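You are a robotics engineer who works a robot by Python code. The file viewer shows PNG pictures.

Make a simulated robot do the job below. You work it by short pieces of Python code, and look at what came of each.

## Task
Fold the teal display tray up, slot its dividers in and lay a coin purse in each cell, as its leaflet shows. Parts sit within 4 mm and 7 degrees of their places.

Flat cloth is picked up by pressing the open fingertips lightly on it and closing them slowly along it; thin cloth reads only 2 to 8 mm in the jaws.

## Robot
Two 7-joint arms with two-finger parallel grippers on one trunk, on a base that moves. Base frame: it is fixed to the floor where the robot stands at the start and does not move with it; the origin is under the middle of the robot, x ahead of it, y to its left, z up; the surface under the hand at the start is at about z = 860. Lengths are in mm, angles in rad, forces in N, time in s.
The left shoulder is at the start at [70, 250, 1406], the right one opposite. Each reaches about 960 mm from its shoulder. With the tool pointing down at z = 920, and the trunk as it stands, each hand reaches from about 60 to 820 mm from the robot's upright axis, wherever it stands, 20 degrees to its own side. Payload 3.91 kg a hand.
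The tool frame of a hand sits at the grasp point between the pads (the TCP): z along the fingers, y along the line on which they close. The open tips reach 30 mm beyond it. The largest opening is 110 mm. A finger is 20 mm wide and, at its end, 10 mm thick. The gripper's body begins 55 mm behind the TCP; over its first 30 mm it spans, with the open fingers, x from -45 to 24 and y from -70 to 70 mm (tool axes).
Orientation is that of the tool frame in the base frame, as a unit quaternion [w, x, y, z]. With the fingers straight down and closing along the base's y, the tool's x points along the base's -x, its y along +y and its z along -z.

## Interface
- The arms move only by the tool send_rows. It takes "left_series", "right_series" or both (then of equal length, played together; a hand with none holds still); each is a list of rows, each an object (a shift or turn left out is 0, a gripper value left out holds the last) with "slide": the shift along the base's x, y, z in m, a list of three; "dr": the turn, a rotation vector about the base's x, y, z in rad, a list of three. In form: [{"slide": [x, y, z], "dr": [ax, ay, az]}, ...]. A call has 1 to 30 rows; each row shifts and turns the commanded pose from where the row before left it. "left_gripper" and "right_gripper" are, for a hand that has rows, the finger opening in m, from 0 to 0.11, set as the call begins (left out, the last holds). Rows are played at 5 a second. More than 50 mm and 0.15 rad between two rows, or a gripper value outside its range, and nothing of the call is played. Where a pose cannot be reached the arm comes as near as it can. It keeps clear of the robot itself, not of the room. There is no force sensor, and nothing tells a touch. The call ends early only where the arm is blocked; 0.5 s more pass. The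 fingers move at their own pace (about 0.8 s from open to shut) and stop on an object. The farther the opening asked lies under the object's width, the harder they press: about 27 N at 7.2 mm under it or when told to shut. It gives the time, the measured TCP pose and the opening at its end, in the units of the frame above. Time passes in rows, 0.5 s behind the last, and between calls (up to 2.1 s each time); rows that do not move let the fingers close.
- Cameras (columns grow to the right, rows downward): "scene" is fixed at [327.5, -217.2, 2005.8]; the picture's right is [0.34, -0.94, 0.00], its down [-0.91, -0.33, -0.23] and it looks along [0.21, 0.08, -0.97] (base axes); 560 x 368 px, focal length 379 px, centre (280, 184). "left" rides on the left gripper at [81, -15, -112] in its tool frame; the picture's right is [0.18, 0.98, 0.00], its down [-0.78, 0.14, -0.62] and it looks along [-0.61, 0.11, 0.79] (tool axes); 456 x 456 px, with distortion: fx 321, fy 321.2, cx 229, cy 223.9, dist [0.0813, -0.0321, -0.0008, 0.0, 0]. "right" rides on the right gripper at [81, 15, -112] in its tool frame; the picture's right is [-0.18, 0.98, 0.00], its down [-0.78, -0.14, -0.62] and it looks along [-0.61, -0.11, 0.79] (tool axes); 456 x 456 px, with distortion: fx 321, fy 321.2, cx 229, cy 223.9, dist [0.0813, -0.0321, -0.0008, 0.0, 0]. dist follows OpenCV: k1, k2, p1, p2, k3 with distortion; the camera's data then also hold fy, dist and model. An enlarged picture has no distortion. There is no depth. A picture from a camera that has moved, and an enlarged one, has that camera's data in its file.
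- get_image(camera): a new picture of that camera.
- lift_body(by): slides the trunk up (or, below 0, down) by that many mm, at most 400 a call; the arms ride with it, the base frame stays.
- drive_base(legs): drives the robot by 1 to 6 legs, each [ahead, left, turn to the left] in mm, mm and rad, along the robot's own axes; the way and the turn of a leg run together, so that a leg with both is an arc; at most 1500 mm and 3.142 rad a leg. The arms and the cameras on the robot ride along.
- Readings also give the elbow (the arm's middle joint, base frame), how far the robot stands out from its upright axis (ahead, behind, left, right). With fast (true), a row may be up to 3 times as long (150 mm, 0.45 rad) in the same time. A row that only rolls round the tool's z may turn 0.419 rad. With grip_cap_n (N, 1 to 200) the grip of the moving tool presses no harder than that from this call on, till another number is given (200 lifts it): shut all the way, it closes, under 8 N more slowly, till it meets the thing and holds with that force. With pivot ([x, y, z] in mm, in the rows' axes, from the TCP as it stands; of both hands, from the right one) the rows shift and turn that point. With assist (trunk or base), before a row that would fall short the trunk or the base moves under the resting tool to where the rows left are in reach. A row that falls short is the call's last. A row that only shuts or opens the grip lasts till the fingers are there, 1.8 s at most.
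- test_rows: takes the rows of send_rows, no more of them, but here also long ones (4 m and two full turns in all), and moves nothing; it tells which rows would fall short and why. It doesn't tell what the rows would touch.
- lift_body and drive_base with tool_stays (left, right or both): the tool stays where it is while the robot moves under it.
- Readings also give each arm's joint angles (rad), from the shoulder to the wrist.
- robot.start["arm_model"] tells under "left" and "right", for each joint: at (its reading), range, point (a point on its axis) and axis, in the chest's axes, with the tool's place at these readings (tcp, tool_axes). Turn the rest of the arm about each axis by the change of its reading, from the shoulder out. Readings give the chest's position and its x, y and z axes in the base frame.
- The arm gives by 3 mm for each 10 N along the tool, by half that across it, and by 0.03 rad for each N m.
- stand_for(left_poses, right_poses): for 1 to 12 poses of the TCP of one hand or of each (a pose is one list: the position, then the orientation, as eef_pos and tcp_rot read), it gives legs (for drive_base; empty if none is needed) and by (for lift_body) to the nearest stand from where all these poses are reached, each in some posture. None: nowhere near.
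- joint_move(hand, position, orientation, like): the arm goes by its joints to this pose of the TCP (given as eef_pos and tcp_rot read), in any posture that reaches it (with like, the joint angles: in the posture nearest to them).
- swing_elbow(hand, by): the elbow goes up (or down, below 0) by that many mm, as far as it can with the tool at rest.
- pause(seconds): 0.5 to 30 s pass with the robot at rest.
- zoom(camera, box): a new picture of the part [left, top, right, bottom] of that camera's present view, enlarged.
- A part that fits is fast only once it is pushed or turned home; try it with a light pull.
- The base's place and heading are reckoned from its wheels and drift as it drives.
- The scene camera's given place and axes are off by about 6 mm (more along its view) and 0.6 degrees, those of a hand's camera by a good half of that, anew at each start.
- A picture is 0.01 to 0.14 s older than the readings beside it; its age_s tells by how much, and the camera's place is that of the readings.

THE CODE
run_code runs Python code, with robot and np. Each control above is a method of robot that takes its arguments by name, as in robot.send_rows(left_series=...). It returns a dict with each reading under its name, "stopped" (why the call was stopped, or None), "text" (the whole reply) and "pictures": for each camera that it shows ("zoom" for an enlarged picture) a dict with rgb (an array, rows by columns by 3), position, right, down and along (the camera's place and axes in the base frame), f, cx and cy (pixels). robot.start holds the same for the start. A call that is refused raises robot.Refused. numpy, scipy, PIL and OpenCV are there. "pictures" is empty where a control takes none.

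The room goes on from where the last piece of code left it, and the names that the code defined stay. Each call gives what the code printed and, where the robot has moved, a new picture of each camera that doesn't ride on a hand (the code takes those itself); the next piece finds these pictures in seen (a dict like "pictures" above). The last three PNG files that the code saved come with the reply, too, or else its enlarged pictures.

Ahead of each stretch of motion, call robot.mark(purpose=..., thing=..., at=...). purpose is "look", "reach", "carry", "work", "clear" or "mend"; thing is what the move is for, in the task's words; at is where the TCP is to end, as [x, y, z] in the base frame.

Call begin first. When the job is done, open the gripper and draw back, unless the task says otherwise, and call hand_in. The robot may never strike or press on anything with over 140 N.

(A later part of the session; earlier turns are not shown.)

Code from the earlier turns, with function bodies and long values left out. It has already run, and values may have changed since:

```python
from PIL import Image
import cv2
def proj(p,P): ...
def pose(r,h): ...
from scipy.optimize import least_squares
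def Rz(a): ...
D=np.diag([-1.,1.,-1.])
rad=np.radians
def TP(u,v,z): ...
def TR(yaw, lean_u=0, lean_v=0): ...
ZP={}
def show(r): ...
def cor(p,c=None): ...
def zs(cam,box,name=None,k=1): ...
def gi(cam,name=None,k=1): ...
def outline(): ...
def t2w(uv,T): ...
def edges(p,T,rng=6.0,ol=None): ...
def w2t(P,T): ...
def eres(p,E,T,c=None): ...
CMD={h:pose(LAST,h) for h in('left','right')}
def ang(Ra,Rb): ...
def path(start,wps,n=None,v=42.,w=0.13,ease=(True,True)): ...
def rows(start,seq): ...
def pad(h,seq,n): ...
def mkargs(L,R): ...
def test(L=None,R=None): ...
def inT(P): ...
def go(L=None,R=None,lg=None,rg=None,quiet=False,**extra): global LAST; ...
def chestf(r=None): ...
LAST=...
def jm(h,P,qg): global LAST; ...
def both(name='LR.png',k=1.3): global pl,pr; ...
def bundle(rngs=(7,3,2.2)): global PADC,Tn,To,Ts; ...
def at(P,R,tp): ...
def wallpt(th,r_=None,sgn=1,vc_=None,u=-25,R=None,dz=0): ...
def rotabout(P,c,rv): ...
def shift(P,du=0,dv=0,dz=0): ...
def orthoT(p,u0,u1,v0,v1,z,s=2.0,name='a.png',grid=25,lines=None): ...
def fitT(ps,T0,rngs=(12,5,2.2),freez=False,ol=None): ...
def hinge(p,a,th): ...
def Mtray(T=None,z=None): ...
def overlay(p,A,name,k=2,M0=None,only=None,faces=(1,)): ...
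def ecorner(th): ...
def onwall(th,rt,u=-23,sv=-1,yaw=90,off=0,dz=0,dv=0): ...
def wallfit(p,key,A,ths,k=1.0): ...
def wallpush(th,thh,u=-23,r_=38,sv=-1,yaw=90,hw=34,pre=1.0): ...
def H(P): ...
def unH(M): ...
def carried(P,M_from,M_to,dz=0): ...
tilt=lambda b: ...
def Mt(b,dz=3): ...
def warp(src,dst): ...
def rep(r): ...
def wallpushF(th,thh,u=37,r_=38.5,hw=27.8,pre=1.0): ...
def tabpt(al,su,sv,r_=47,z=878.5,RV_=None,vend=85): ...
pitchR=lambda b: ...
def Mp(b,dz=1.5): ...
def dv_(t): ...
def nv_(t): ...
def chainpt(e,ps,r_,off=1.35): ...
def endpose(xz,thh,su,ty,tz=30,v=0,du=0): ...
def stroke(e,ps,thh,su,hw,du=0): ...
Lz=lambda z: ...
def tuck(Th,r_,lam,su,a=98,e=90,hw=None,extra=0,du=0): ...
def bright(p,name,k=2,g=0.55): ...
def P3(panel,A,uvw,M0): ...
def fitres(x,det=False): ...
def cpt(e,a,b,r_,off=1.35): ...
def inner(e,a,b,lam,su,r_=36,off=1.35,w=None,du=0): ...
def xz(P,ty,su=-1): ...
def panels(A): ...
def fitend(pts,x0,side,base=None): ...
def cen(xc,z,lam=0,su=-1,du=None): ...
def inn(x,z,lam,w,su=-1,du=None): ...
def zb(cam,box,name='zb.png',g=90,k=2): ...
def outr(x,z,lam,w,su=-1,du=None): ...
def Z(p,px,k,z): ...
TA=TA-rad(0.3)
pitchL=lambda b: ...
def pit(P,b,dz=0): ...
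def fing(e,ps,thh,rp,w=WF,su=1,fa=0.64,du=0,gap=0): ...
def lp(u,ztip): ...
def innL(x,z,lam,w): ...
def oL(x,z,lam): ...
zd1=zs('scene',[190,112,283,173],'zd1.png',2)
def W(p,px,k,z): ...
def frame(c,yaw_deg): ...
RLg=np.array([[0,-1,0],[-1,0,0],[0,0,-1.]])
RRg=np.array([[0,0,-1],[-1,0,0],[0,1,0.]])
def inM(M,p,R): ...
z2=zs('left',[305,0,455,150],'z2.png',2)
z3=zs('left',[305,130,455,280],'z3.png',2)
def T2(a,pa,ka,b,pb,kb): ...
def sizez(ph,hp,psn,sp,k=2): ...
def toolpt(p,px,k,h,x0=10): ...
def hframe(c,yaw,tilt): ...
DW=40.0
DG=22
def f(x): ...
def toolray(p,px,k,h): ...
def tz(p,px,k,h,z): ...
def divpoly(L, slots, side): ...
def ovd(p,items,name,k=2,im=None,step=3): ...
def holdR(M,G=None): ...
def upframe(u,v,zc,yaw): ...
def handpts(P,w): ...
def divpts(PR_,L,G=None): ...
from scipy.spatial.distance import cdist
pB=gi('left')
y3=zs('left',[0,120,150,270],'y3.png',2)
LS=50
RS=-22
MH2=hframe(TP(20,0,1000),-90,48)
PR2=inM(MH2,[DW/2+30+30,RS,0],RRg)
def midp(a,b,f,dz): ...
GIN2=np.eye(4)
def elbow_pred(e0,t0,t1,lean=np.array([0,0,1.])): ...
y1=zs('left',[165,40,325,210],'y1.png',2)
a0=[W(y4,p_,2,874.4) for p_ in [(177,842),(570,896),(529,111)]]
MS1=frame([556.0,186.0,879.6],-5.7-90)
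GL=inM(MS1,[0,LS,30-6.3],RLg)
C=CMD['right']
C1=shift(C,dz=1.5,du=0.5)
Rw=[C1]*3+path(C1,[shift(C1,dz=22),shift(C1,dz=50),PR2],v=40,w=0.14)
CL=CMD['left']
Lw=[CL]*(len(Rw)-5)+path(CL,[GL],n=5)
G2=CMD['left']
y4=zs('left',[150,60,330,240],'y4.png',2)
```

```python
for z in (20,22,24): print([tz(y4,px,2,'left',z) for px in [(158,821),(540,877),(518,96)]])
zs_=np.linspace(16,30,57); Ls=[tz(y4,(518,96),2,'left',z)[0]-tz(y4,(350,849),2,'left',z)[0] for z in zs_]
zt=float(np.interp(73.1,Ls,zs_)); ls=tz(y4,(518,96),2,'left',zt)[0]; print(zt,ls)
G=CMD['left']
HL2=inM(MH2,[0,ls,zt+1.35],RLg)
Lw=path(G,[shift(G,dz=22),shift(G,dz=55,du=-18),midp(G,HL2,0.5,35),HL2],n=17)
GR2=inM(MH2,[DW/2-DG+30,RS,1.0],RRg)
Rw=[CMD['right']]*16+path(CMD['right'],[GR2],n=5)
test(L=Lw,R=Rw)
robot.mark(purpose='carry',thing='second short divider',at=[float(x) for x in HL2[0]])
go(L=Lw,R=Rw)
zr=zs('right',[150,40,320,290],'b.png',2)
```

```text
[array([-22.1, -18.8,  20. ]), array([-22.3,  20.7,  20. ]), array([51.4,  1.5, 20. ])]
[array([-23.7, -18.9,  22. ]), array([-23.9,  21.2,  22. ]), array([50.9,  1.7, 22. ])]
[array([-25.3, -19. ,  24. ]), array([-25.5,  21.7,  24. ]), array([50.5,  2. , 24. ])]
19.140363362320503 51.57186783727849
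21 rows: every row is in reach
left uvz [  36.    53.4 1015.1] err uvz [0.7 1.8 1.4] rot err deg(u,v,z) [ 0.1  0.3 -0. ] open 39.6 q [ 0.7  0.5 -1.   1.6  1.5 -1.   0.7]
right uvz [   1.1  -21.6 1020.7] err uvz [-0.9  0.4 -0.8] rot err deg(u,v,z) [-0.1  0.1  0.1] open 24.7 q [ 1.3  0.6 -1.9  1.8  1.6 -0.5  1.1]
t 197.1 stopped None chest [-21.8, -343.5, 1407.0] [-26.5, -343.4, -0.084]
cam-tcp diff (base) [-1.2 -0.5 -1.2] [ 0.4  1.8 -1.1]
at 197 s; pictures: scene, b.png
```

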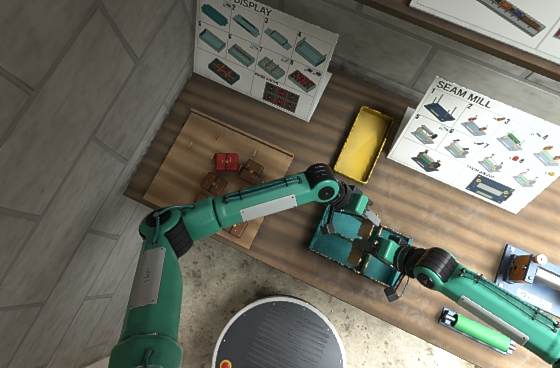

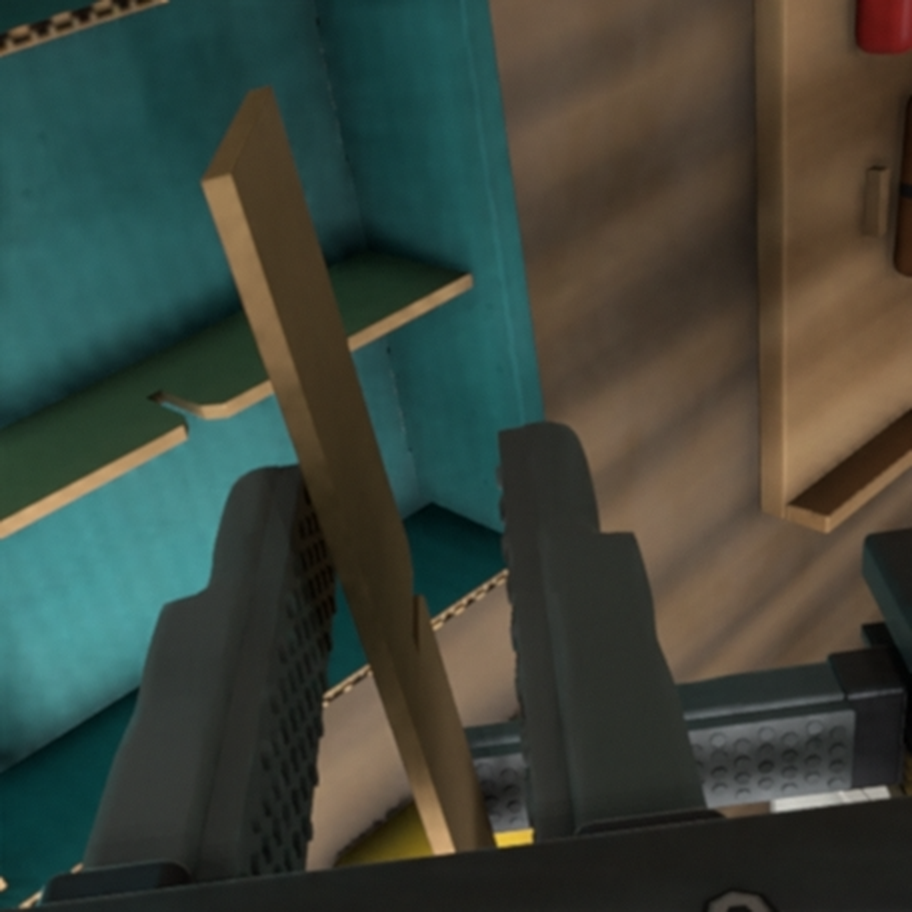

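```python
f_=lambda px,z=5: tz(zr,px,2,'right',z)
ref=[f_((309.5,167.5)),f_((397,553))]; now=[f_((217,179)),f_((316,480)),f_((442,853))]
print(ref,now)
print('ref bottom',f_((337,73),44.5),'now',f_((261,89),44.5))
pr_=np.polyfit([p_[0] for p_ in ref],[p_[1] for p_ in ref],1); pn=np.polyfit([p_[0] for p_ in now],[p_[1] for p_ in now],1)
print(np.degrees(pr_[0]),pr_[1],np.degrees(pn[0]),pn[1])
```

```text
[array([51.5, -1.3,  5. ]), array([ 9.3, -1.7,  5. ])] [array([52. , -9.9,  5. ]), array([20. , -8.4,  5. ]), array([-39.7,  -5.2,   5. ])]
ref bottom [51.4 -1.2 44.5] now [ 51.3 -10.4  44.5]
0.47176415265582555 -1.7286798656409812 -2.962779285961888 -7.281425196620663
at 197 s; pictures: none, as the robot has not moved
```

```python
C=CMD['right']; G2=(C[0]+C[1][:,1]*-5.6,C[1]@Rz(rad(-3.4)))
robot.mark(purpose='reach',thing='second short divider',at=[float(x) for x in G2[0]])
go(R=[G2],quiet=True)
go(R=[G2,G2],rg=0,grip_cap_n=200)
zr=zs('right',[150,40,320,290],'b.png',2)
```

```text
left uvz [  36.3   53.3 1015.1] err uvz [1.1 1.7 1.4] rot err deg(u,v,z) [0.  0.4 0. ] open 39.6 q [ 0.7  0.5 -1.   1.6  1.5 -1.   0.7]
right uvz [  -3.1  -21.3 1017.1] err uvz [-0.9  0.7 -0.6] rot err deg(u,v,z) [0.1 0.1 0.1] open 2.8 q [ 1.3  0.6 -1.9  1.8  1.6 -0.5  1. ]
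t 198.5 stopped None chest [-21.7, -343.6, 1407.0] [-26.5, -343.4, -0.084]
cam-tcp diff (base) [-0.9 -0.4 -1.2] [ 0.9  1.8 -0.9]
at 199 s; pictures: scene, b.png
```

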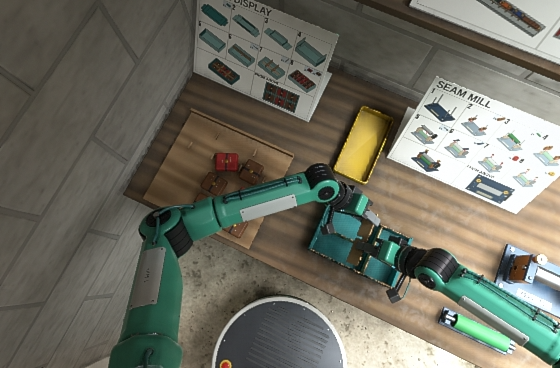

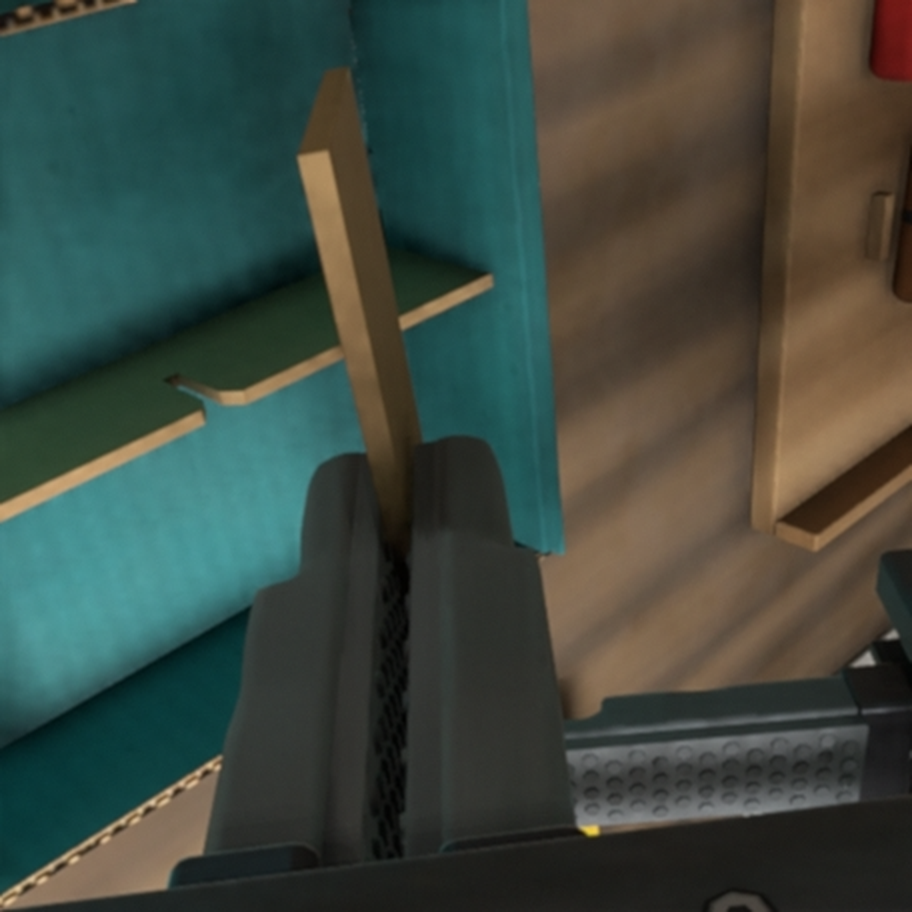

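```python
from scipy.spatial import ConvexHull
def pursepts(c,yaw,Lp,Wp,Hp,r,n=10):
    # rounded box; local x along the strap (width), y along the length
    u_=np.array([[np.cos(a)*np.cos(b),np.sin(a)*np.cos(b),np.sin(b)] for a in np.linspace(0,np.pi/2,n) for b in np.linspace(0,np.pi/2,n)])
    P=np.concatenate([(np.array([Wp/2-r,Lp/2-r,Hp/2-r])+r*u_)*[sx,sy,sz] for sx in(-1,1) for sy in(-1,1) for sz in(-1,1)])
    return P@Rz(rad(yaw)).T+[c[0],c[1],c[2]+Hp/2]
def hulld(q,P,pts,k):
    uv=proj(q,P)*k; h=ConvexHull(uv); d=(np.asarray(pts,float)@h.equations[:,:2].T+h.equations[:,2]).max(1)
    return d/k/q['f']*abs((P.mean(0)-q['position'])@np.asarray(q['along']))
obs=[(cor(y3),[(69,330),(100,278),(150,236),(280,205),(600,136),(720,114),(775,135),(830,240),(880,350),(150,485),(250,625),(325,722),(380,748),(500,730)],2),
     (cor(z2),[(221,50),(224,450),(231,640),(290,735),(340,746),(500,713),(700,673),(880,636)],2),
     (cor(zd1),[(345,492),(400,493),(500,496),(550,499),(582,540),(580,600),(576,670),(540,717),(480,716),(360,711),(304,670),(309,590),(314,530)],2)]
def f(x):
    out=[]
    for i,(q,pts,k) in enumerate(obs):
        off=np.zeros(2) if i==0 else x[7+2*(i-1):9+2*(i-1)]
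        out.append(hulld(q,pursepts([x[0]+off[0],x[1]+off[1],871.7],x[2],x[3],x[4],x[5],x[6]),pts,k))
    out.append(x[7:9]*0.3); out.append(x[9:11]*0.05); out.append([(x[5]-21.4)*0.5])
    return np.concatenate(out)
s=least_squares(f,[596,52,17.5,69,56,21.5,7,0,0,1,-1.5],diff_step=1e-4,x_scale=1.0); np.set_printoptions(precision=2); print(s.x,np.round(s.fun,1))
```

```text
[596.66  51.9   17.62  68.32  55.8   21.77   7.68   0.18  -0.49   1.98  -3.25] [-0.2 -0.2  0.   0.1 -0.  -0.   0.1 -0.   0.2  0.3  0.3 -0.  -0.2 -0.2 -0.2  0.2 -0.1  0.1 -0.1 -0.2  0.   0.1 -0.   0.2  0.3 -0.1 -0.4  0.1  0.2  0.   0.3
  0.  -0.2  0.1 -0.   0.1 -0.1  0.1 -0.2  0.2]
at 199 s; pictures: none, as the robot has not moved
```

```python
print(type(ZP), ZP.keys() if isinstance(ZP,dict) else len(ZP))
for k_,p_ in (ZP.items() if isinstance(ZP,dict) else enumerate(ZP)):
    print(k_,np.asarray(p_['rgb']).shape,p_['f'],p_['position'],p_.get('cam'))
print(zd1['position'])
```

```text
<class 'dict'> dict_keys([0, 1, 2, 3])
0 (368, 560, 3) 2283.9 [ 327.5 -217.2 2005.8] scene
1 (368, 560, 3) 1861.0 [ 327.5 -217.2 2005.8] scene
2 (368, 560, 3) 2283.9 [ 327.5 -217.2 2005.8] scene
3 (368, 560, 3) 2283.9 [ 327.5 -217.2 2005.8] scene
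[ 327.5 -217.2 2005.8]
at 199 s; pictures: none, as the robot has not moved
```

```python
PUR={'R1':[596.7,51.9,17.6],'B1':[597,-28,84],'B3':[521,68,-6],'B2':[445,77,84],'R2':[510,-48,-6],'B4':[424,-39,-6]}
def drawp(p,items,k=2,im=None,z0=871.7):
    q=cor(p)
    if im is None: im=cv2.resize(np.asarray(p['rgb']).astype(np.uint8),None,fx=k,fy=k,interpolation=cv2.INTER_CUBIC)
    for x in items:
        uv=proj(q,pursepts([x[0],x[1],z0],x[2],68.3,55.8,21.8,7.7,6))*k-.5
        if np.abs(uv).max()>1e4: continue
        h=ConvexHull(uv); cv2.polylines(im,[np.round(uv[h.vertices]).astype(np.int32)],True,(0,255,255),1)
    return im
ims=[drawp(ZP[i],PUR.values(),1) for i in range(4)]
Image.fromarray(np.vstack([np.hstack(ims[:2]),np.hstack(ims[2:])])).save('zp.png')
```

```text
at 199 s; pictures: zp.png
```

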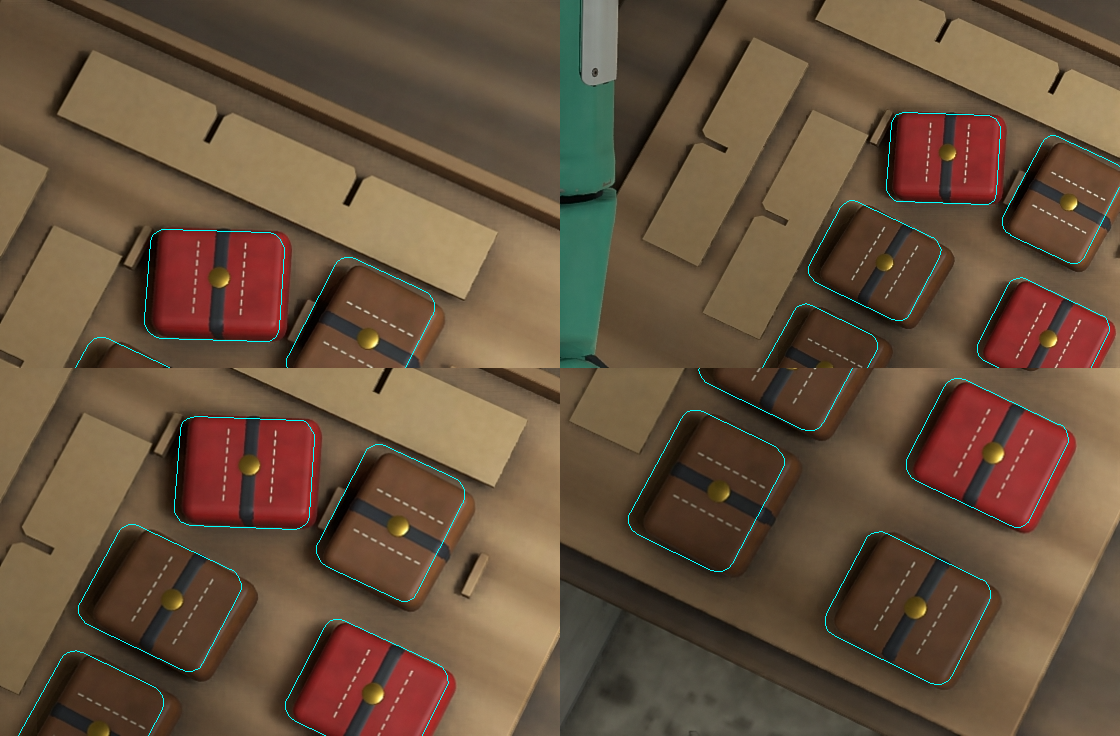

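```python
def rect(p,c,yaw,z,half=45,res=0.25):
    q=cor(p); g=np.arange(-half,half,res)+res/2; X,Y=np.meshgrid(g,g,indexing='ij')
    P=np.stack([X,Y,np.zeros_like(X)],-1)@Rz(rad(yaw)).T+[c[0],c[1],z]
    uv=proj(q,P.reshape(-1,3)).reshape(X.shape+(2,))-0.5
    im=cv2.remap(np.asarray(p['rgb']).astype(np.uint8),uv[...,0].astype(np.float32),uv[...,1].astype(np.float32),cv2.INTER_CUBIC)
    return im,X,Y
def findp(p,x0,z=893.4,it=3,show=False):
    c=np.array(x0[:2],float); yaw=x0[2]
    for i in range(it):
        im,X,Y=rect(p,c,yaw,z); a=im.astype(float)
        if i==0:
            m=(a[...,1]>1.5*a[...,2]+10)&(a[...,1]>0.68*a[...,0])&(X**2+Y**2<20**2)
            n,lab,st,cen=cv2.connectedComponentsWithStats(cv2.morphologyEx(m.astype(np.uint8),cv2.MORPH_CLOSE,np.ones((9,9),np.uint8)))
            j=1+np.argmax(st[1:,4]); d=np.array([X[lab==j].mean(),Y[lab==j].mean(),0]); c=c+(Rz(rad(yaw))@d)[:2]; continue
        g=a[...,1]; th=g-cv2.medianBlur(im[...,1],21).astype(float)
        band=(np.abs(np.abs(Y)-12)<4.5)&(np.abs(X)<23)
        m=band&(th>0.4*np.percentile(th[band],99))
        w=th[m]; x=X[m]; y=Y[m]; s_=np.sign(y)
        co=np.linalg.lstsq(np.c_[np.ones_like(x),x,s_]*np.sqrt(w)[:,None],y*np.sqrt(w),rcond=None)[0]
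        xm=np.mean([(np.percentile(x[s_==k],1)+np.percentile(x[s_==k],99))/2 for k in(-1,1)]); xl=np.percentile(x,99)-np.percentile(x,1)
        c=c+(Rz(rad(yaw))@np.array([xm,co[0],0]))[:2]; yaw+=np.degrees(co[1])
    if show: return [c[0],c[1],yaw,co[2],xl],rect(p,c,yaw,z)[0]
    return np.array([c[0],c[1],yaw,co[2],xl])
PS={}
for k_,i in (('R1',2),('B1',2),('B3',2),('R2',3),('B2',3),('B4',3)):
    PS[k_]=findp(ZP[i],PUR[k_]); print(k_,PS[k_])
print('hand R1',findp(y3,PUR['R1']),'hand B3',findp(pB,PS['B3']))
```

```text
R1 [598.5   48.49  17.34  12.02  37.75]
B1 [593.83 -34.    81.27  11.99  37.75]
B3 [520.11  59.09  -9.67  12.01  37.75]
R2 [508.98 -52.54  -6.66  12.02  37.75]
B2 [445.47  68.19  82.    12.    37.5 ]
B4 [424.3  -44.1   -9.7   12.01  37.75]
hand R1 [596.71  51.89  17.38  11.89  37.25] hand B3 [520.16  62.07  -9.66  11.94  37.  ]
at 199 s; pictures: none, as the robot has not moved
```

```python
PP={k_:np.r_[v[:2]+[-0.9,3.2],v[2]] for k_,v in PS.items()}
PP['R1']=np.array([596.7,51.9,17.4]); PP['B3']=np.array([520.2,62.1,-9.7])
def sdp(x,P):
    d=np.abs((P-x[:2])@Rz(rad(x[2]))[:2,:2])-[27.9-7.7,34.15-7.7]
    return np.linalg.norm(np.maximum(d,0),axis=1)+np.minimum(d.max(1),0)-7.7
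for k_,x in PP.items():
    F=np.array([[s_*a,b] for s_ in(-1,1) for a in(33,43) for b in(-10,0,10)])@Rz(rad(x[2]))[:2,:2].T+x[:2]
    print(k_,{j:round(sdp(y,F).min(),1) for j,y in PP.items() if j!=k_ and sdp(y,F).min()<15})
def pickpose(x,ztip): return (np.array([x[0],x[1],ztip+30]),Rz(rad(x[2]-90))@D)
print(np.abs(pickpose([0,0,np.degrees(TA)],0)[1]-TR(-90)).max())
hov=pickpose(PP['B2'],912)
MHov=upframe(40.8,0.2,937,-90); PH=holdR(MHov,GIN2)
C=CMD['right']; CL=CMD['left']
Rw=[C]*5+path(C,[PH],n=9)
Lw=[CL,CL]+path(CL,[(CL[0]-CL[1][:,2]*25,CL[1]),(CL[0]-CL[1][:,2]*50+[0,28,-5],CL[1]),(TP(360,-55,1010),TR(-1,14)),(hov[0]+[3,-12,20],hov[1]),hov],v=46,w=0.14)
print(len(Lw),len(Rw)); test(L=Lw,R=Rw)
print([round(cdist(handpts(l,66),divpts(r_,147,GIN2)).min()) for l,r_ in zip(Lw,Rw)])
print([round(cdist(handpts(l,66),handpts(r_,3)).min()) for l,r_ in zip(Lw,Rw)])
```

```text
R1 {'B3': np.float64(6.4)}
B1 {'R1': np.float64(0.6)}
B3 {'R1': np.float64(-0.8), 'B2': np.float64(-1.2)}
R2 {'B1': np.float64(4.3), 'B4': np.float64(13.5)}
B2 {}
B4 {'R2': np.float64(13.7)}
2.220446049250313e-16
15 14
15 rows: every row is in reach
[13, 13, 14, 40, 72, 101, 134, 171, 207, 245, 282, 321, 342, 355]
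[17, 17, 30, 52, 81, 101, 130, 158, 184, 205, 224, 245, 267, 281]
at 199 s; pictures: scene
```

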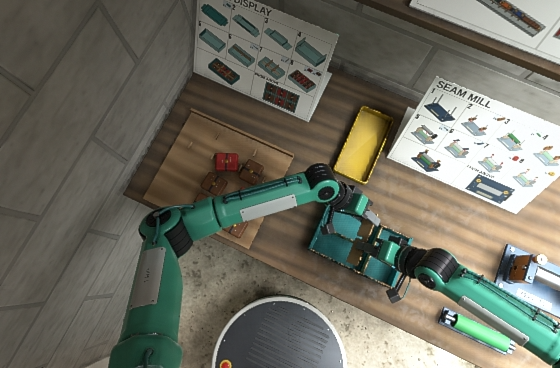

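```python
for k_,x in PP.items():
    t=inT([x[0],x[1],945]); print(k_,t,elbow_pred(np.array([609.6,-320.4,1269.1]),np.array([541.4,20.7,937.5]),t)[0])
```

```text
R1 [466.33  57.03 945.  ] (-93, array([ 587., -271., 1273.]))
B1 [383.68  61.81 945.  ] (-93, array([ 566., -236., 1273.]))
B3 [468.58 -20.11 945.  ] (-93, array([ 617., -336., 1273.]))
R2 [356.49 -20.68 945.  ] (-93, array([ 592., -279., 1272.]))
B2 [470.02 -96.3  945.  ] (-93, array([ 633., -406., 1272.]))
B4 [ 356.15 -105.77  945.  ] (-93, array([ 617., -340., 1270.]))
at 199 s; pictures: none, as the robot has not moved
```

```python
robot.mark(purpose='carry',thing='second short divider',at=[float(x) for x in PH[0]])
go(L=Lw,R=Rw,lg=68)
print(inT(LAST['left_elbow']))
both('LR.png')
zc=zs('scene',[305,200,398,275],'zc.png',2)
zr=zs('right',[130,0,330,200],'zr.png',2)
```

```text
left uvz [470.14 -96.28 941.7 ] err uvz [ 0.11  0.02 -0.3 ] rot err deg(u,v,z) [-0.01 -0.23  0.2 ] open 68.4 q [ 0.56  1.28 -1.13  1.86  1.14 -1.14  0.56]
right uvz [ 40.67 -22.39 964.2 ] err uvz [-0.13 -0.59 -0.8 ] rot err deg(u,v,z) [0.23 0.1  0.19] open 2.8 q [ 1.45  0.16 -2.09  1.61  1.41 -1.04  1.54]
t 203.0 stopped None chest [-22.3, -340.4, 1405.3] [-26.5, -343.4, -0.084]
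cam-tcp diff (base) [0.96 1.23 0.46] [ 0.36  1.23 -0.76]
[ 639.79 -384.72 1297.3 ]
at 203 s; pictures: scene, LR.png, zc.png, zr.png
```

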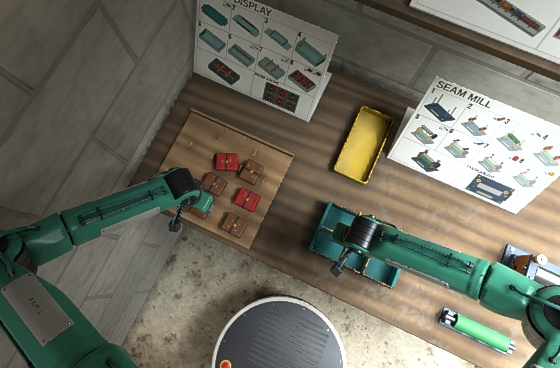

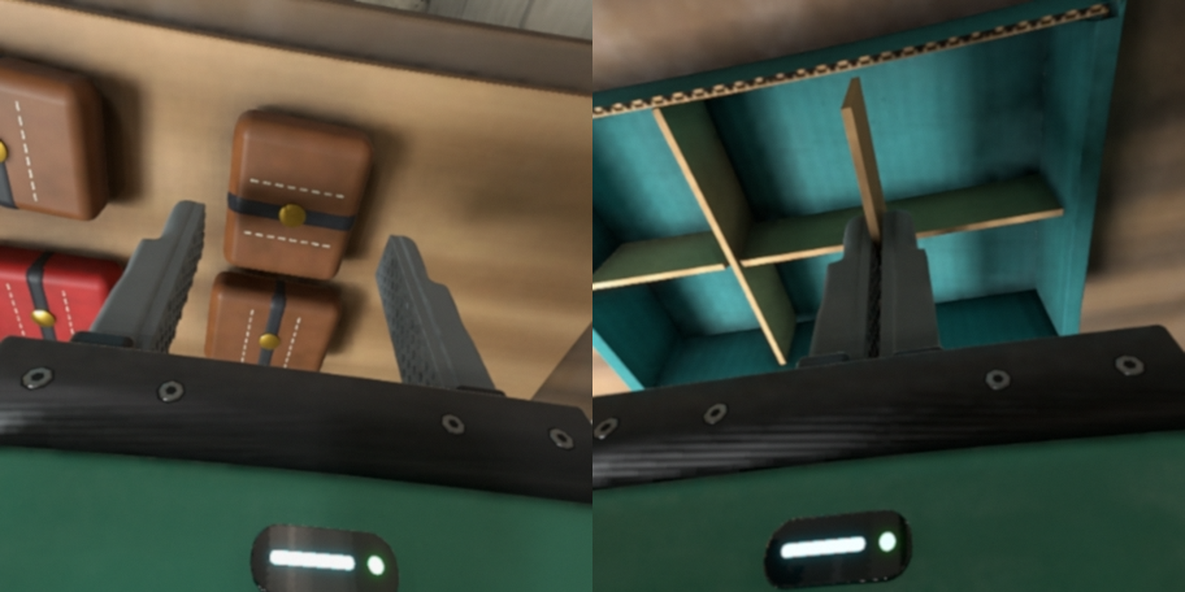

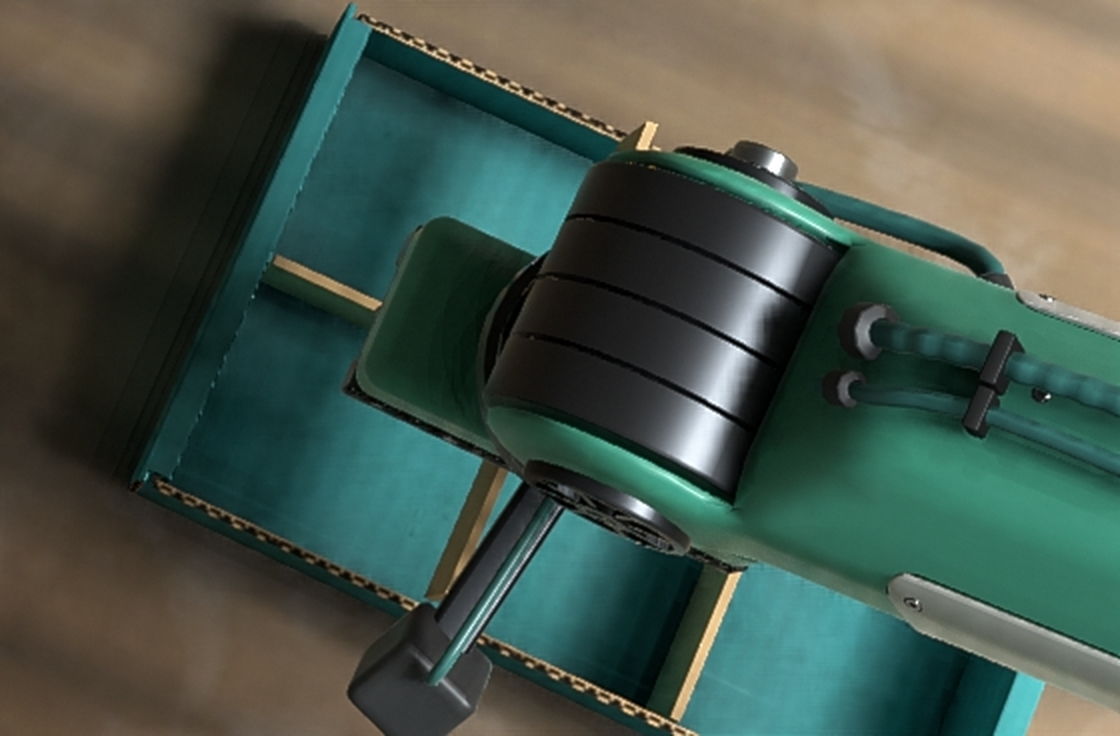

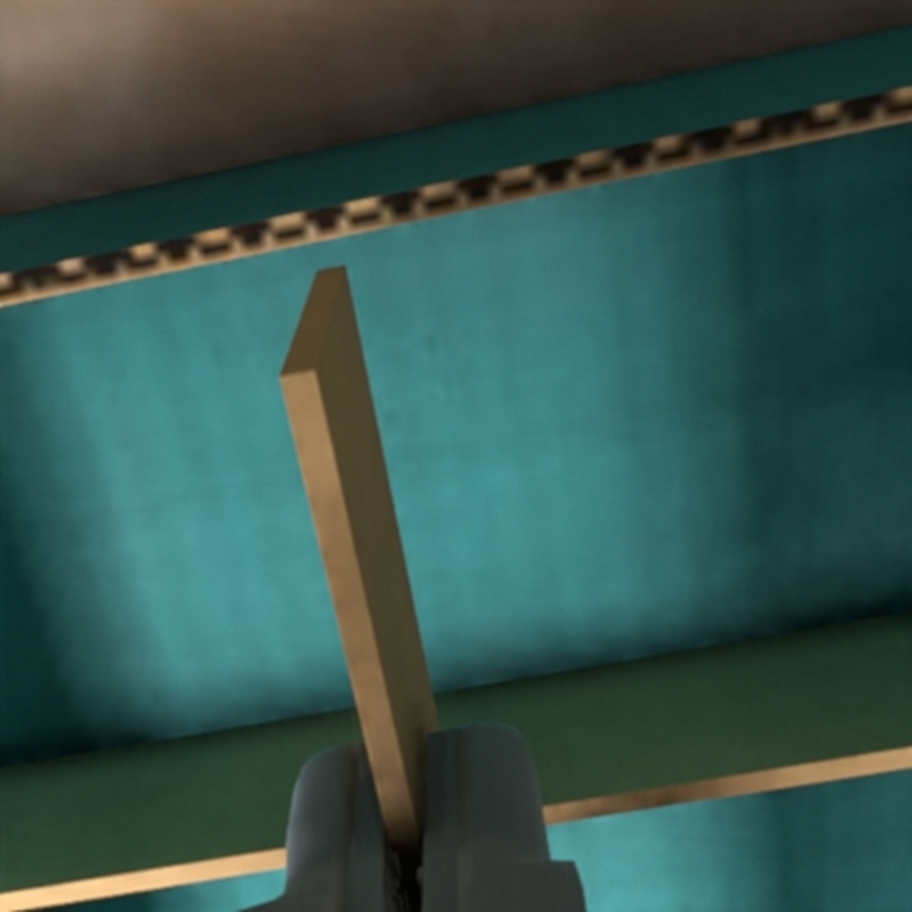

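```python
print('R cam: div bottom corner',Z(zr,(332,268),2,916),'top corner',Z(zr,(298,373),2,955.5),'wall inner',Z(zr,(330,240),2,909.5))
print('long top',Z(zr,(200,870),2,902.6),Z(zr,(750,783),2,902.6))
z5=zs('right',[70,160,150,240],'z5.png',1.5); z6=zs('right',[320,120,400,200],'z6.png',1.5)
print('scene: short top far',Z(zc,(651,123),2,955.5),'near bottom',Z(zc,(426,596),2,916),'long left end',Z(zc,(274,259),2,902.6),'first short',Z(zc,(735,573),2,902.6),Z(zc,(676,720),2,902.6))
print('scene walls',Z(zc,(610,131),2,909.5),Z(zc,(400,599),2,909.5),Z(zc,(500,648),2,909.5))
yb=zs('left',[150,70,310,230]); print(findp(yb,PP['B2']),PP['B2'])
```

```text
R cam: div bottom corner [ 39.54 -73.56 916.  ] top corner [ 39.38 -73.93 955.5 ] wall inner [ 39.25 -74.94 909.5 ]
long top [  3.37  -0.88 902.6 ] [ 78.56  -0.97 902.6 ]
scene: short top far [ 38.76  74.57 955.5 ] near bottom [ 39.23 -70.58 916.  ] long left end [117.42   1.37 902.6 ] first short [-40.97 -24.5  902.6 ] [-41.47 -70.41 902.6 ]
scene walls [ 43.07  78.13 909.5 ] [ 44.89 -73.95 909.5 ] [ 13.36 -74.24 909.5 ]
[444.9   71.79  82.08  11.96  37.27] [444.57  71.39  82.  ]
at 203 s; pictures: z5.png, z6.png
```

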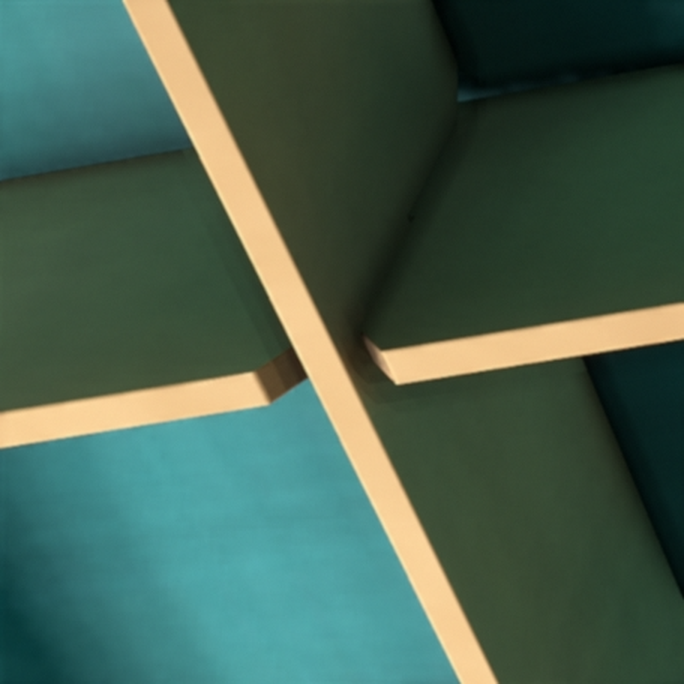

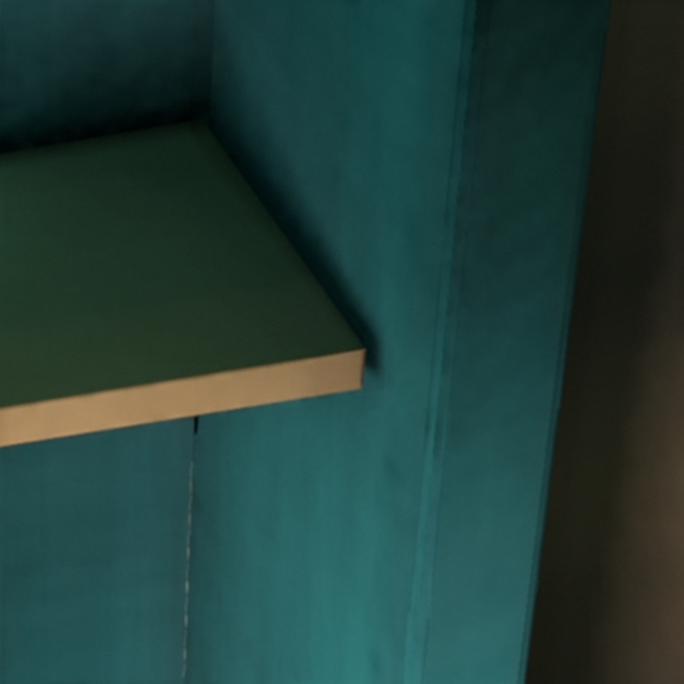

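```python
m=(Z(z5,(262,388),1.5,902.6)+Z(z5,(389,367),1.5,902.6))/2; e=Z(z6,(363,369),1.5,902.6)
print(m,e); slot=(m[0]+81+e[0]-77.65)/2; print('slot',slot,'divider',39.45)
du=float(np.clip((slot-39.45+ (117.42-77.65-38.4))/2-0.5,-1.5,1.5)); print(du)
C=CMD['right']
P1=shift(C,du=du,dv=0.2,dz=-3); P2=shift(C,du=du,dv=0.2,dz=-56.5)
PP['B2']=np.array([444.8,71.6,82.05])
GP=pickpose(PP['B2'],884.7)
Rw=[P1]+path(P1,[P2],n=7); CL=CMD['left']
Lw=[CL]*4+path(CL,[GP],n=4)
robot.mark(purpose='carry',thing='second short divider',at=[float(x) for x in P2[0]])
go(L=Lw,R=Rw)
both('LR.png')
zc=zs('scene',[305,200,398,275],'zc.png',2)
```

```text
[-39.89  -0.54 902.6 ] [117.65  -1.17 902.6 ]
slot 40.555979237684866 divider 39.45
0.7379896188424304
left uvz [469.91 -96.56 916.3 ] err uvz [-0.35 -0.47  1.6 ] rot err deg(u,v,z) [-0.01 -0.23  0.15] open 68.4 q [ 0.53  1.23 -1.15  1.8   1.11 -1.09  0.55]
right uvz [ 40.97 -20.41 911.1 ] err uvz [-0.56  1.19  2.6 ] rot err deg(u,v,z) [0.58 0.08 0.19] open 2.8 q [ 1.35  0.12 -2.12  1.49  1.37 -0.99  1.49]
t 205.1 stopped None chest [-23.0, -340.1, 1407.9] [-26.5, -343.4, -0.084]
cam-tcp diff (base) [ 0.46  0.33 -1.24] [0.49 1.37 0.17]
at 205 s; pictures: scene, LR.png, zc.png
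```

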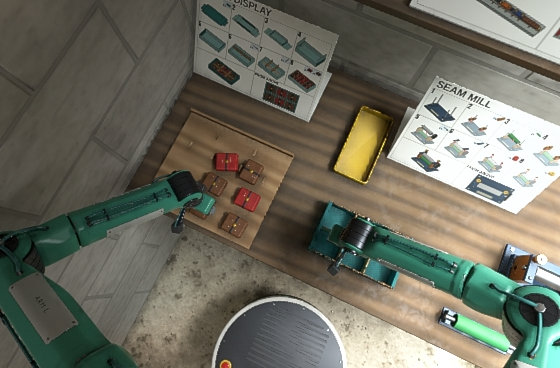

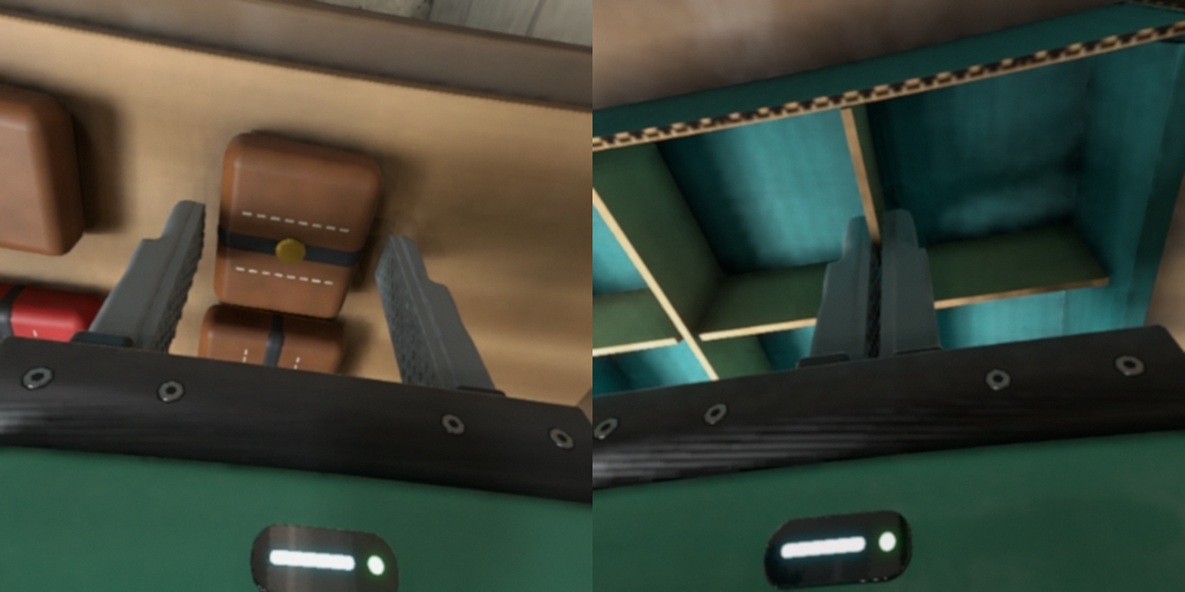

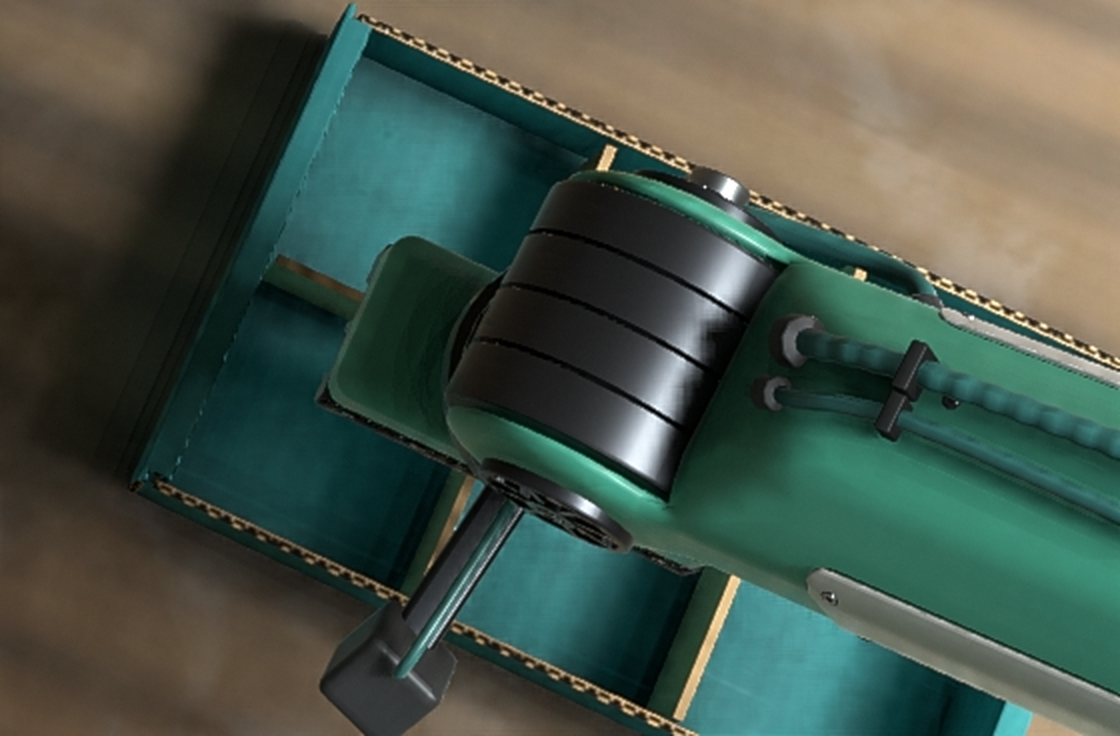

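```python
C=CMD['right']; C1=shift(C,dz=2.5)
PARK=(TP(-225,-20,1040),TR(0,-35))
Rw=[C1]*3+path(C1,[shift(C1,dz=22),shift(C1,dz=55,du=-4),(TP(-60,-21,1010),TR(0,-14)),PARK],v=44,w=0.14)
CL=CMD['left']
test(R=Rw)
robot.mark(purpose='clear',thing='second short divider',at=[float(x) for x in PARK[0]])
go(L=[CL],R=Rw,lg=0,rg=20,grip_cap_n=15)
both('LR.png')
zc=zs('scene',[296,192,422,294],'zc.png',2)
```

```text
13 rows: every row is in reach
left uvz [469.96 -96.06 916.6 ] err uvz [-0.3   0.03  1.9 ] rot err deg(u,v,z) [ 0.34 -0.01  0.04] open 55.3 q [ 0.54  1.24 -1.15  1.8   1.11 -1.1   0.55]
right uvz [-224.85  -19.49 1039.7 ] err uvz [ 0.15  0.51 -0.3 ] rot err deg(u,v,z) [-0.05  0.2   0.01] open 20.3 q [ 1.41  1.08 -1.95  1.89  1.91 -0.69  0.51]
t 208.7 stopped None chest [-21.9, -342.3, 1406.3] [-26.5, -343.4, -0.084]
cam-tcp diff (base) [ 0.22  0.96 -1.69] [-0.16 -0.12 -0.49]
at 209 s; pictures: scene, LR.png, zc.png
```

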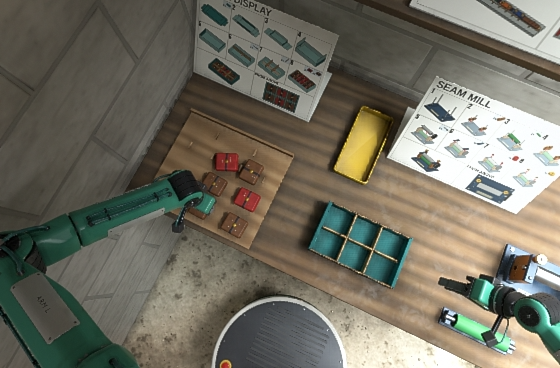

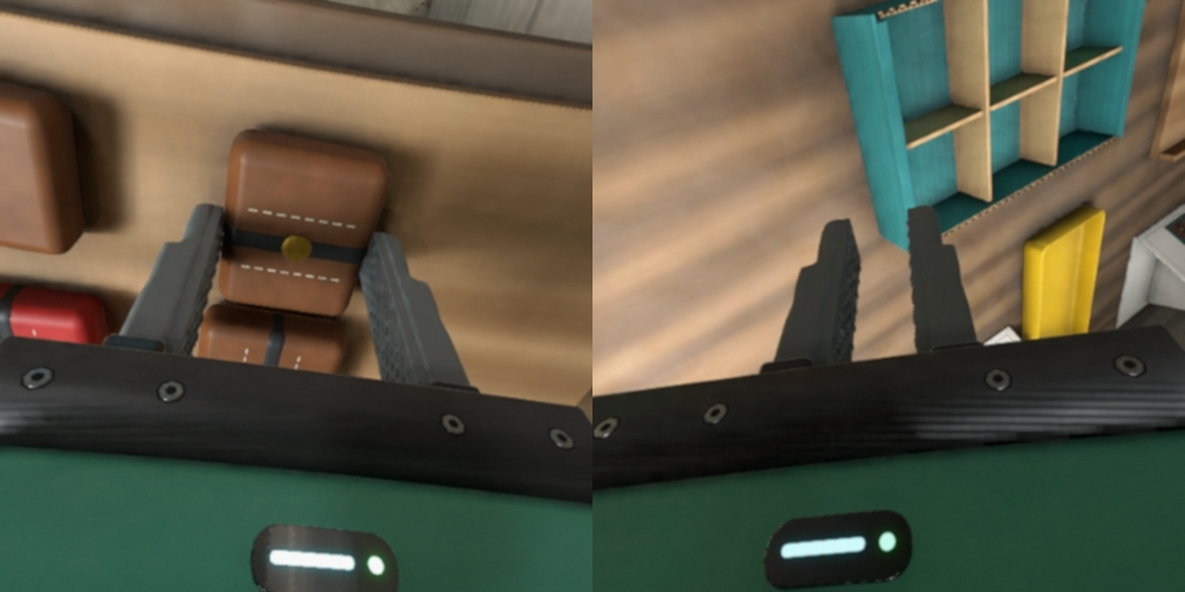

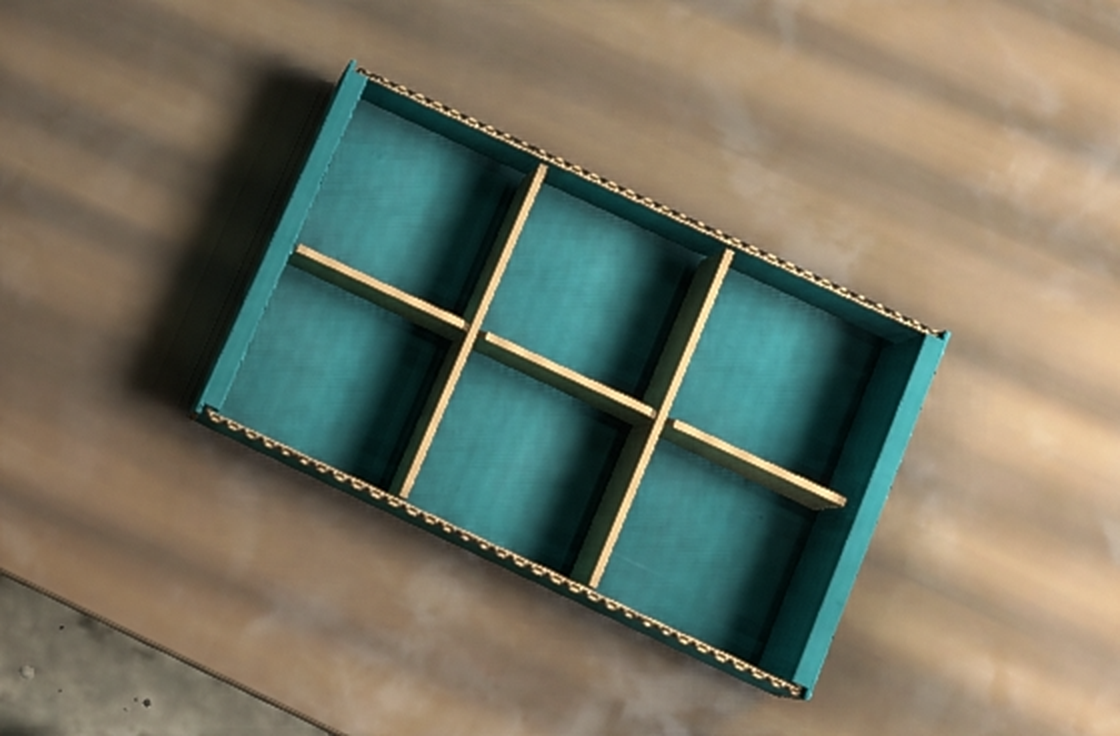

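```python
zlf=zs('scene',[252,72,312,120],'zlf.png',2)
S={}
for n_,px,z in [('FL',(353,61),910.6),('FR',(950,332),910.6),('NR',(809,699),910.6),('NL',(198,407),910.6),('longL',(299,248),902.6),('longR',(844,502),902.6),('sLf',(543,165),902.6),('sLn',(403,497),902.6),('sRf',(729,251),902.6),('sRn',(594,586),902.6)]:
    S[n_]=Z(zc,px,2,z); print(n_,S[n_])
print('tray centre',(S['FL']+S['FR']+S['NR']+S['NL'])/4,'dividers',(S['sLf']+S['sLn']+S['sRf']+S['sRn'])/4,(S['longL']+S['longR'])/2)
yb=zs('left',[150,90,310,250]); x=findp(yb,PP['B2']); Pm=pose(LAST,'left'); q=cor(yb)
print(x,'in tool',Pm[1].T@(np.array([x[0],x[1],893.4])-Pm[0]))
```

```text
FL [127.76  79.88 910.6 ]
FR [-130.91   81.68  910.6 ]
NR [-131.97  -73.87  910.6 ]
NL [127.02 -74.05 910.6 ]
longL [116.19   1.99 902.6 ]
longR [-119.1     2.87  902.6 ]
sLf [ 40.39  75.62 902.6 ]
sLn [ 39.  -70.4 902.6]
sRf [-40.97  75.64 902.6 ]
sRn [-42.31 -69.56 902.6 ]
tray centre [ -2.02   3.41 910.6 ] dividers [ -0.97   2.82 902.6 ] [ -1.45   2.43 902.6 ]
[442.69  73.49  82.33  11.89  37.25] in tool [ 2.25  1.88 23.21]
at 209 s; pictures: zlf.png
```

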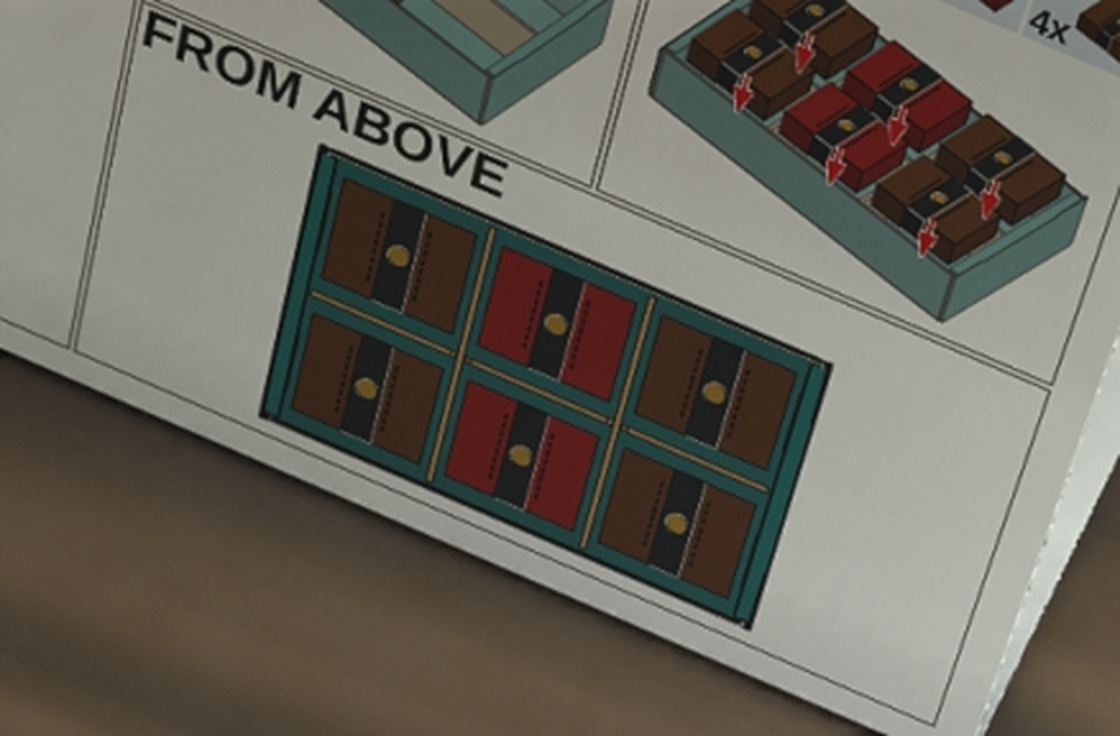

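```python
def cellpose(u,v,ztip,inx=0.0): 
    return at(TP(u,v,ztip),TR(-90),[inx,0,30])
def carry(G,P,n=None):
    up=shift(G,dz=24); d=P[0]-G[0]; d[2]=0; d/=np.linalg.norm(d)
    a=(G[0]+d*22+[0,0,52],G[1]); m=midp(G,P,0.5,0); m=(np.r_[m[0][:2],985],m[1])
    b=(P[0]-d*16+[0,0,31],P[1]); c=shift(P,dz=15)
    return path(G,[up,a,m,b,c,P],n=n,v=44,w=0.135)
def bottom_ok(Lw):
    out=[]
    for P in Lw:
        q=inT(P[0]); out.append((round(q[0]),round(q[1]),round(q[2]-44.5)))
    return out
PC=cellpose(-80.8,38.0,911.3,1.0)
Lw=carry(CMD['left'],PC); print(bottom_ok(Lw)); test(L=Lw)
```

```text
[(470, -96, 887), (457, -93, 918), (426, -85, 927), (390, -76, 932), (349, -67, 935), (307, -56, 938), (263, -46, 940), (221, -35, 940), (180, -26, 940), (139, -16, 940), (96, -5, 939), (54, 5, 938), (13, 15, 936), (-26, 24, 933), (-60, 33, 929), (-82, 38, 911), (-82, 38, 897)]
17 rows: every row is in reach
at 209 s; pictures: scene
```

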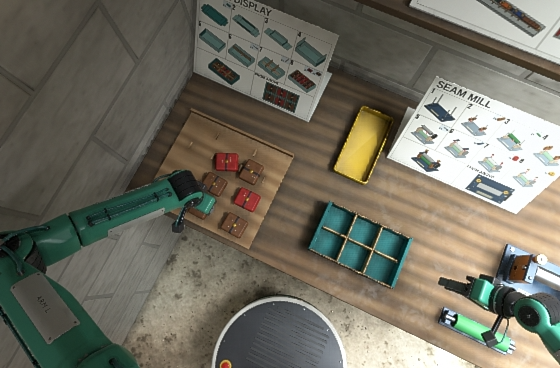

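```python
def carry(G,P):
    d=P[0]-G[0]; d[2]=0; d/=np.linalg.norm(d)
    up=shift(G,dz=27); a=(G[0]+d*26+[0,0,52],G[1]); m=midp(G,P,0.5,0); m=(np.r_[m[0][:2],985],m[1])
    b=(P[0]-d*22+[0,0,34],P[1]); c=(P[0]-d*3+[0,0,24],P[1])
    return [shift(G,dz=8),up]+path(up,[a,m,b,c],v=45,w=0.135,ease=(False,False))+[shift(P,dz=12),shift(P,dz=4),P]
Lw=carry(CMD['left'],PC); print(bottom_ok(Lw))
robot.mark(purpose='carry',thing='brown coin purse',at=[float(x) for x in PC[0]])
go(L=Lw)
both('LR.png')
zc=zs('scene',[345,215,438,290],'zc.png',2)
yb=zs('left',[110,50,370,290],'yb.png',2)
```

```text
[(470, -96, 878), (470, -96, 897), (438, -88, 924), (400, -79, 930), (358, -69, 934), (313, -58, 937), (267, -47, 939), (222, -36, 940), (178, -25, 940), (134, -14, 940), (90, -4, 939), (46, 7, 938), (2, 18, 936), (-39, 28, 933), (-79, 37, 921), (-82, 38, 909), (-82, 38, 901), (-82, 38, 897)]
left uvz [-80.54  40.04 941.7 ] err uvz [1.26 2.04 0.4 ] rot err deg(u,v,z) [-0.07  0.25  0.08] open 55.3 q [ 0.99  0.01 -1.46  1.21  0.98 -1.46 -0.39]
right uvz [-225.9   -17.97 1038.4 ] err uvz [-0.9   2.03 -1.6 ] rot err deg(u,v,z) [-0.05  0.2   0.01] open 20.3 q [ 1.42  1.08 -1.96  1.89  1.91 -0.69  0.52]
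t 213.4 stopped None chest [-21.0, -345.6, 1405.3] [-26.5, -343.4, -0.084]
cam-tcp diff (base) [-0.23 -1.14  0.67] [-0.26  1.08 -1.79]
at 213 s; pictures: scene, LR.png, zc.png, yb.png
```

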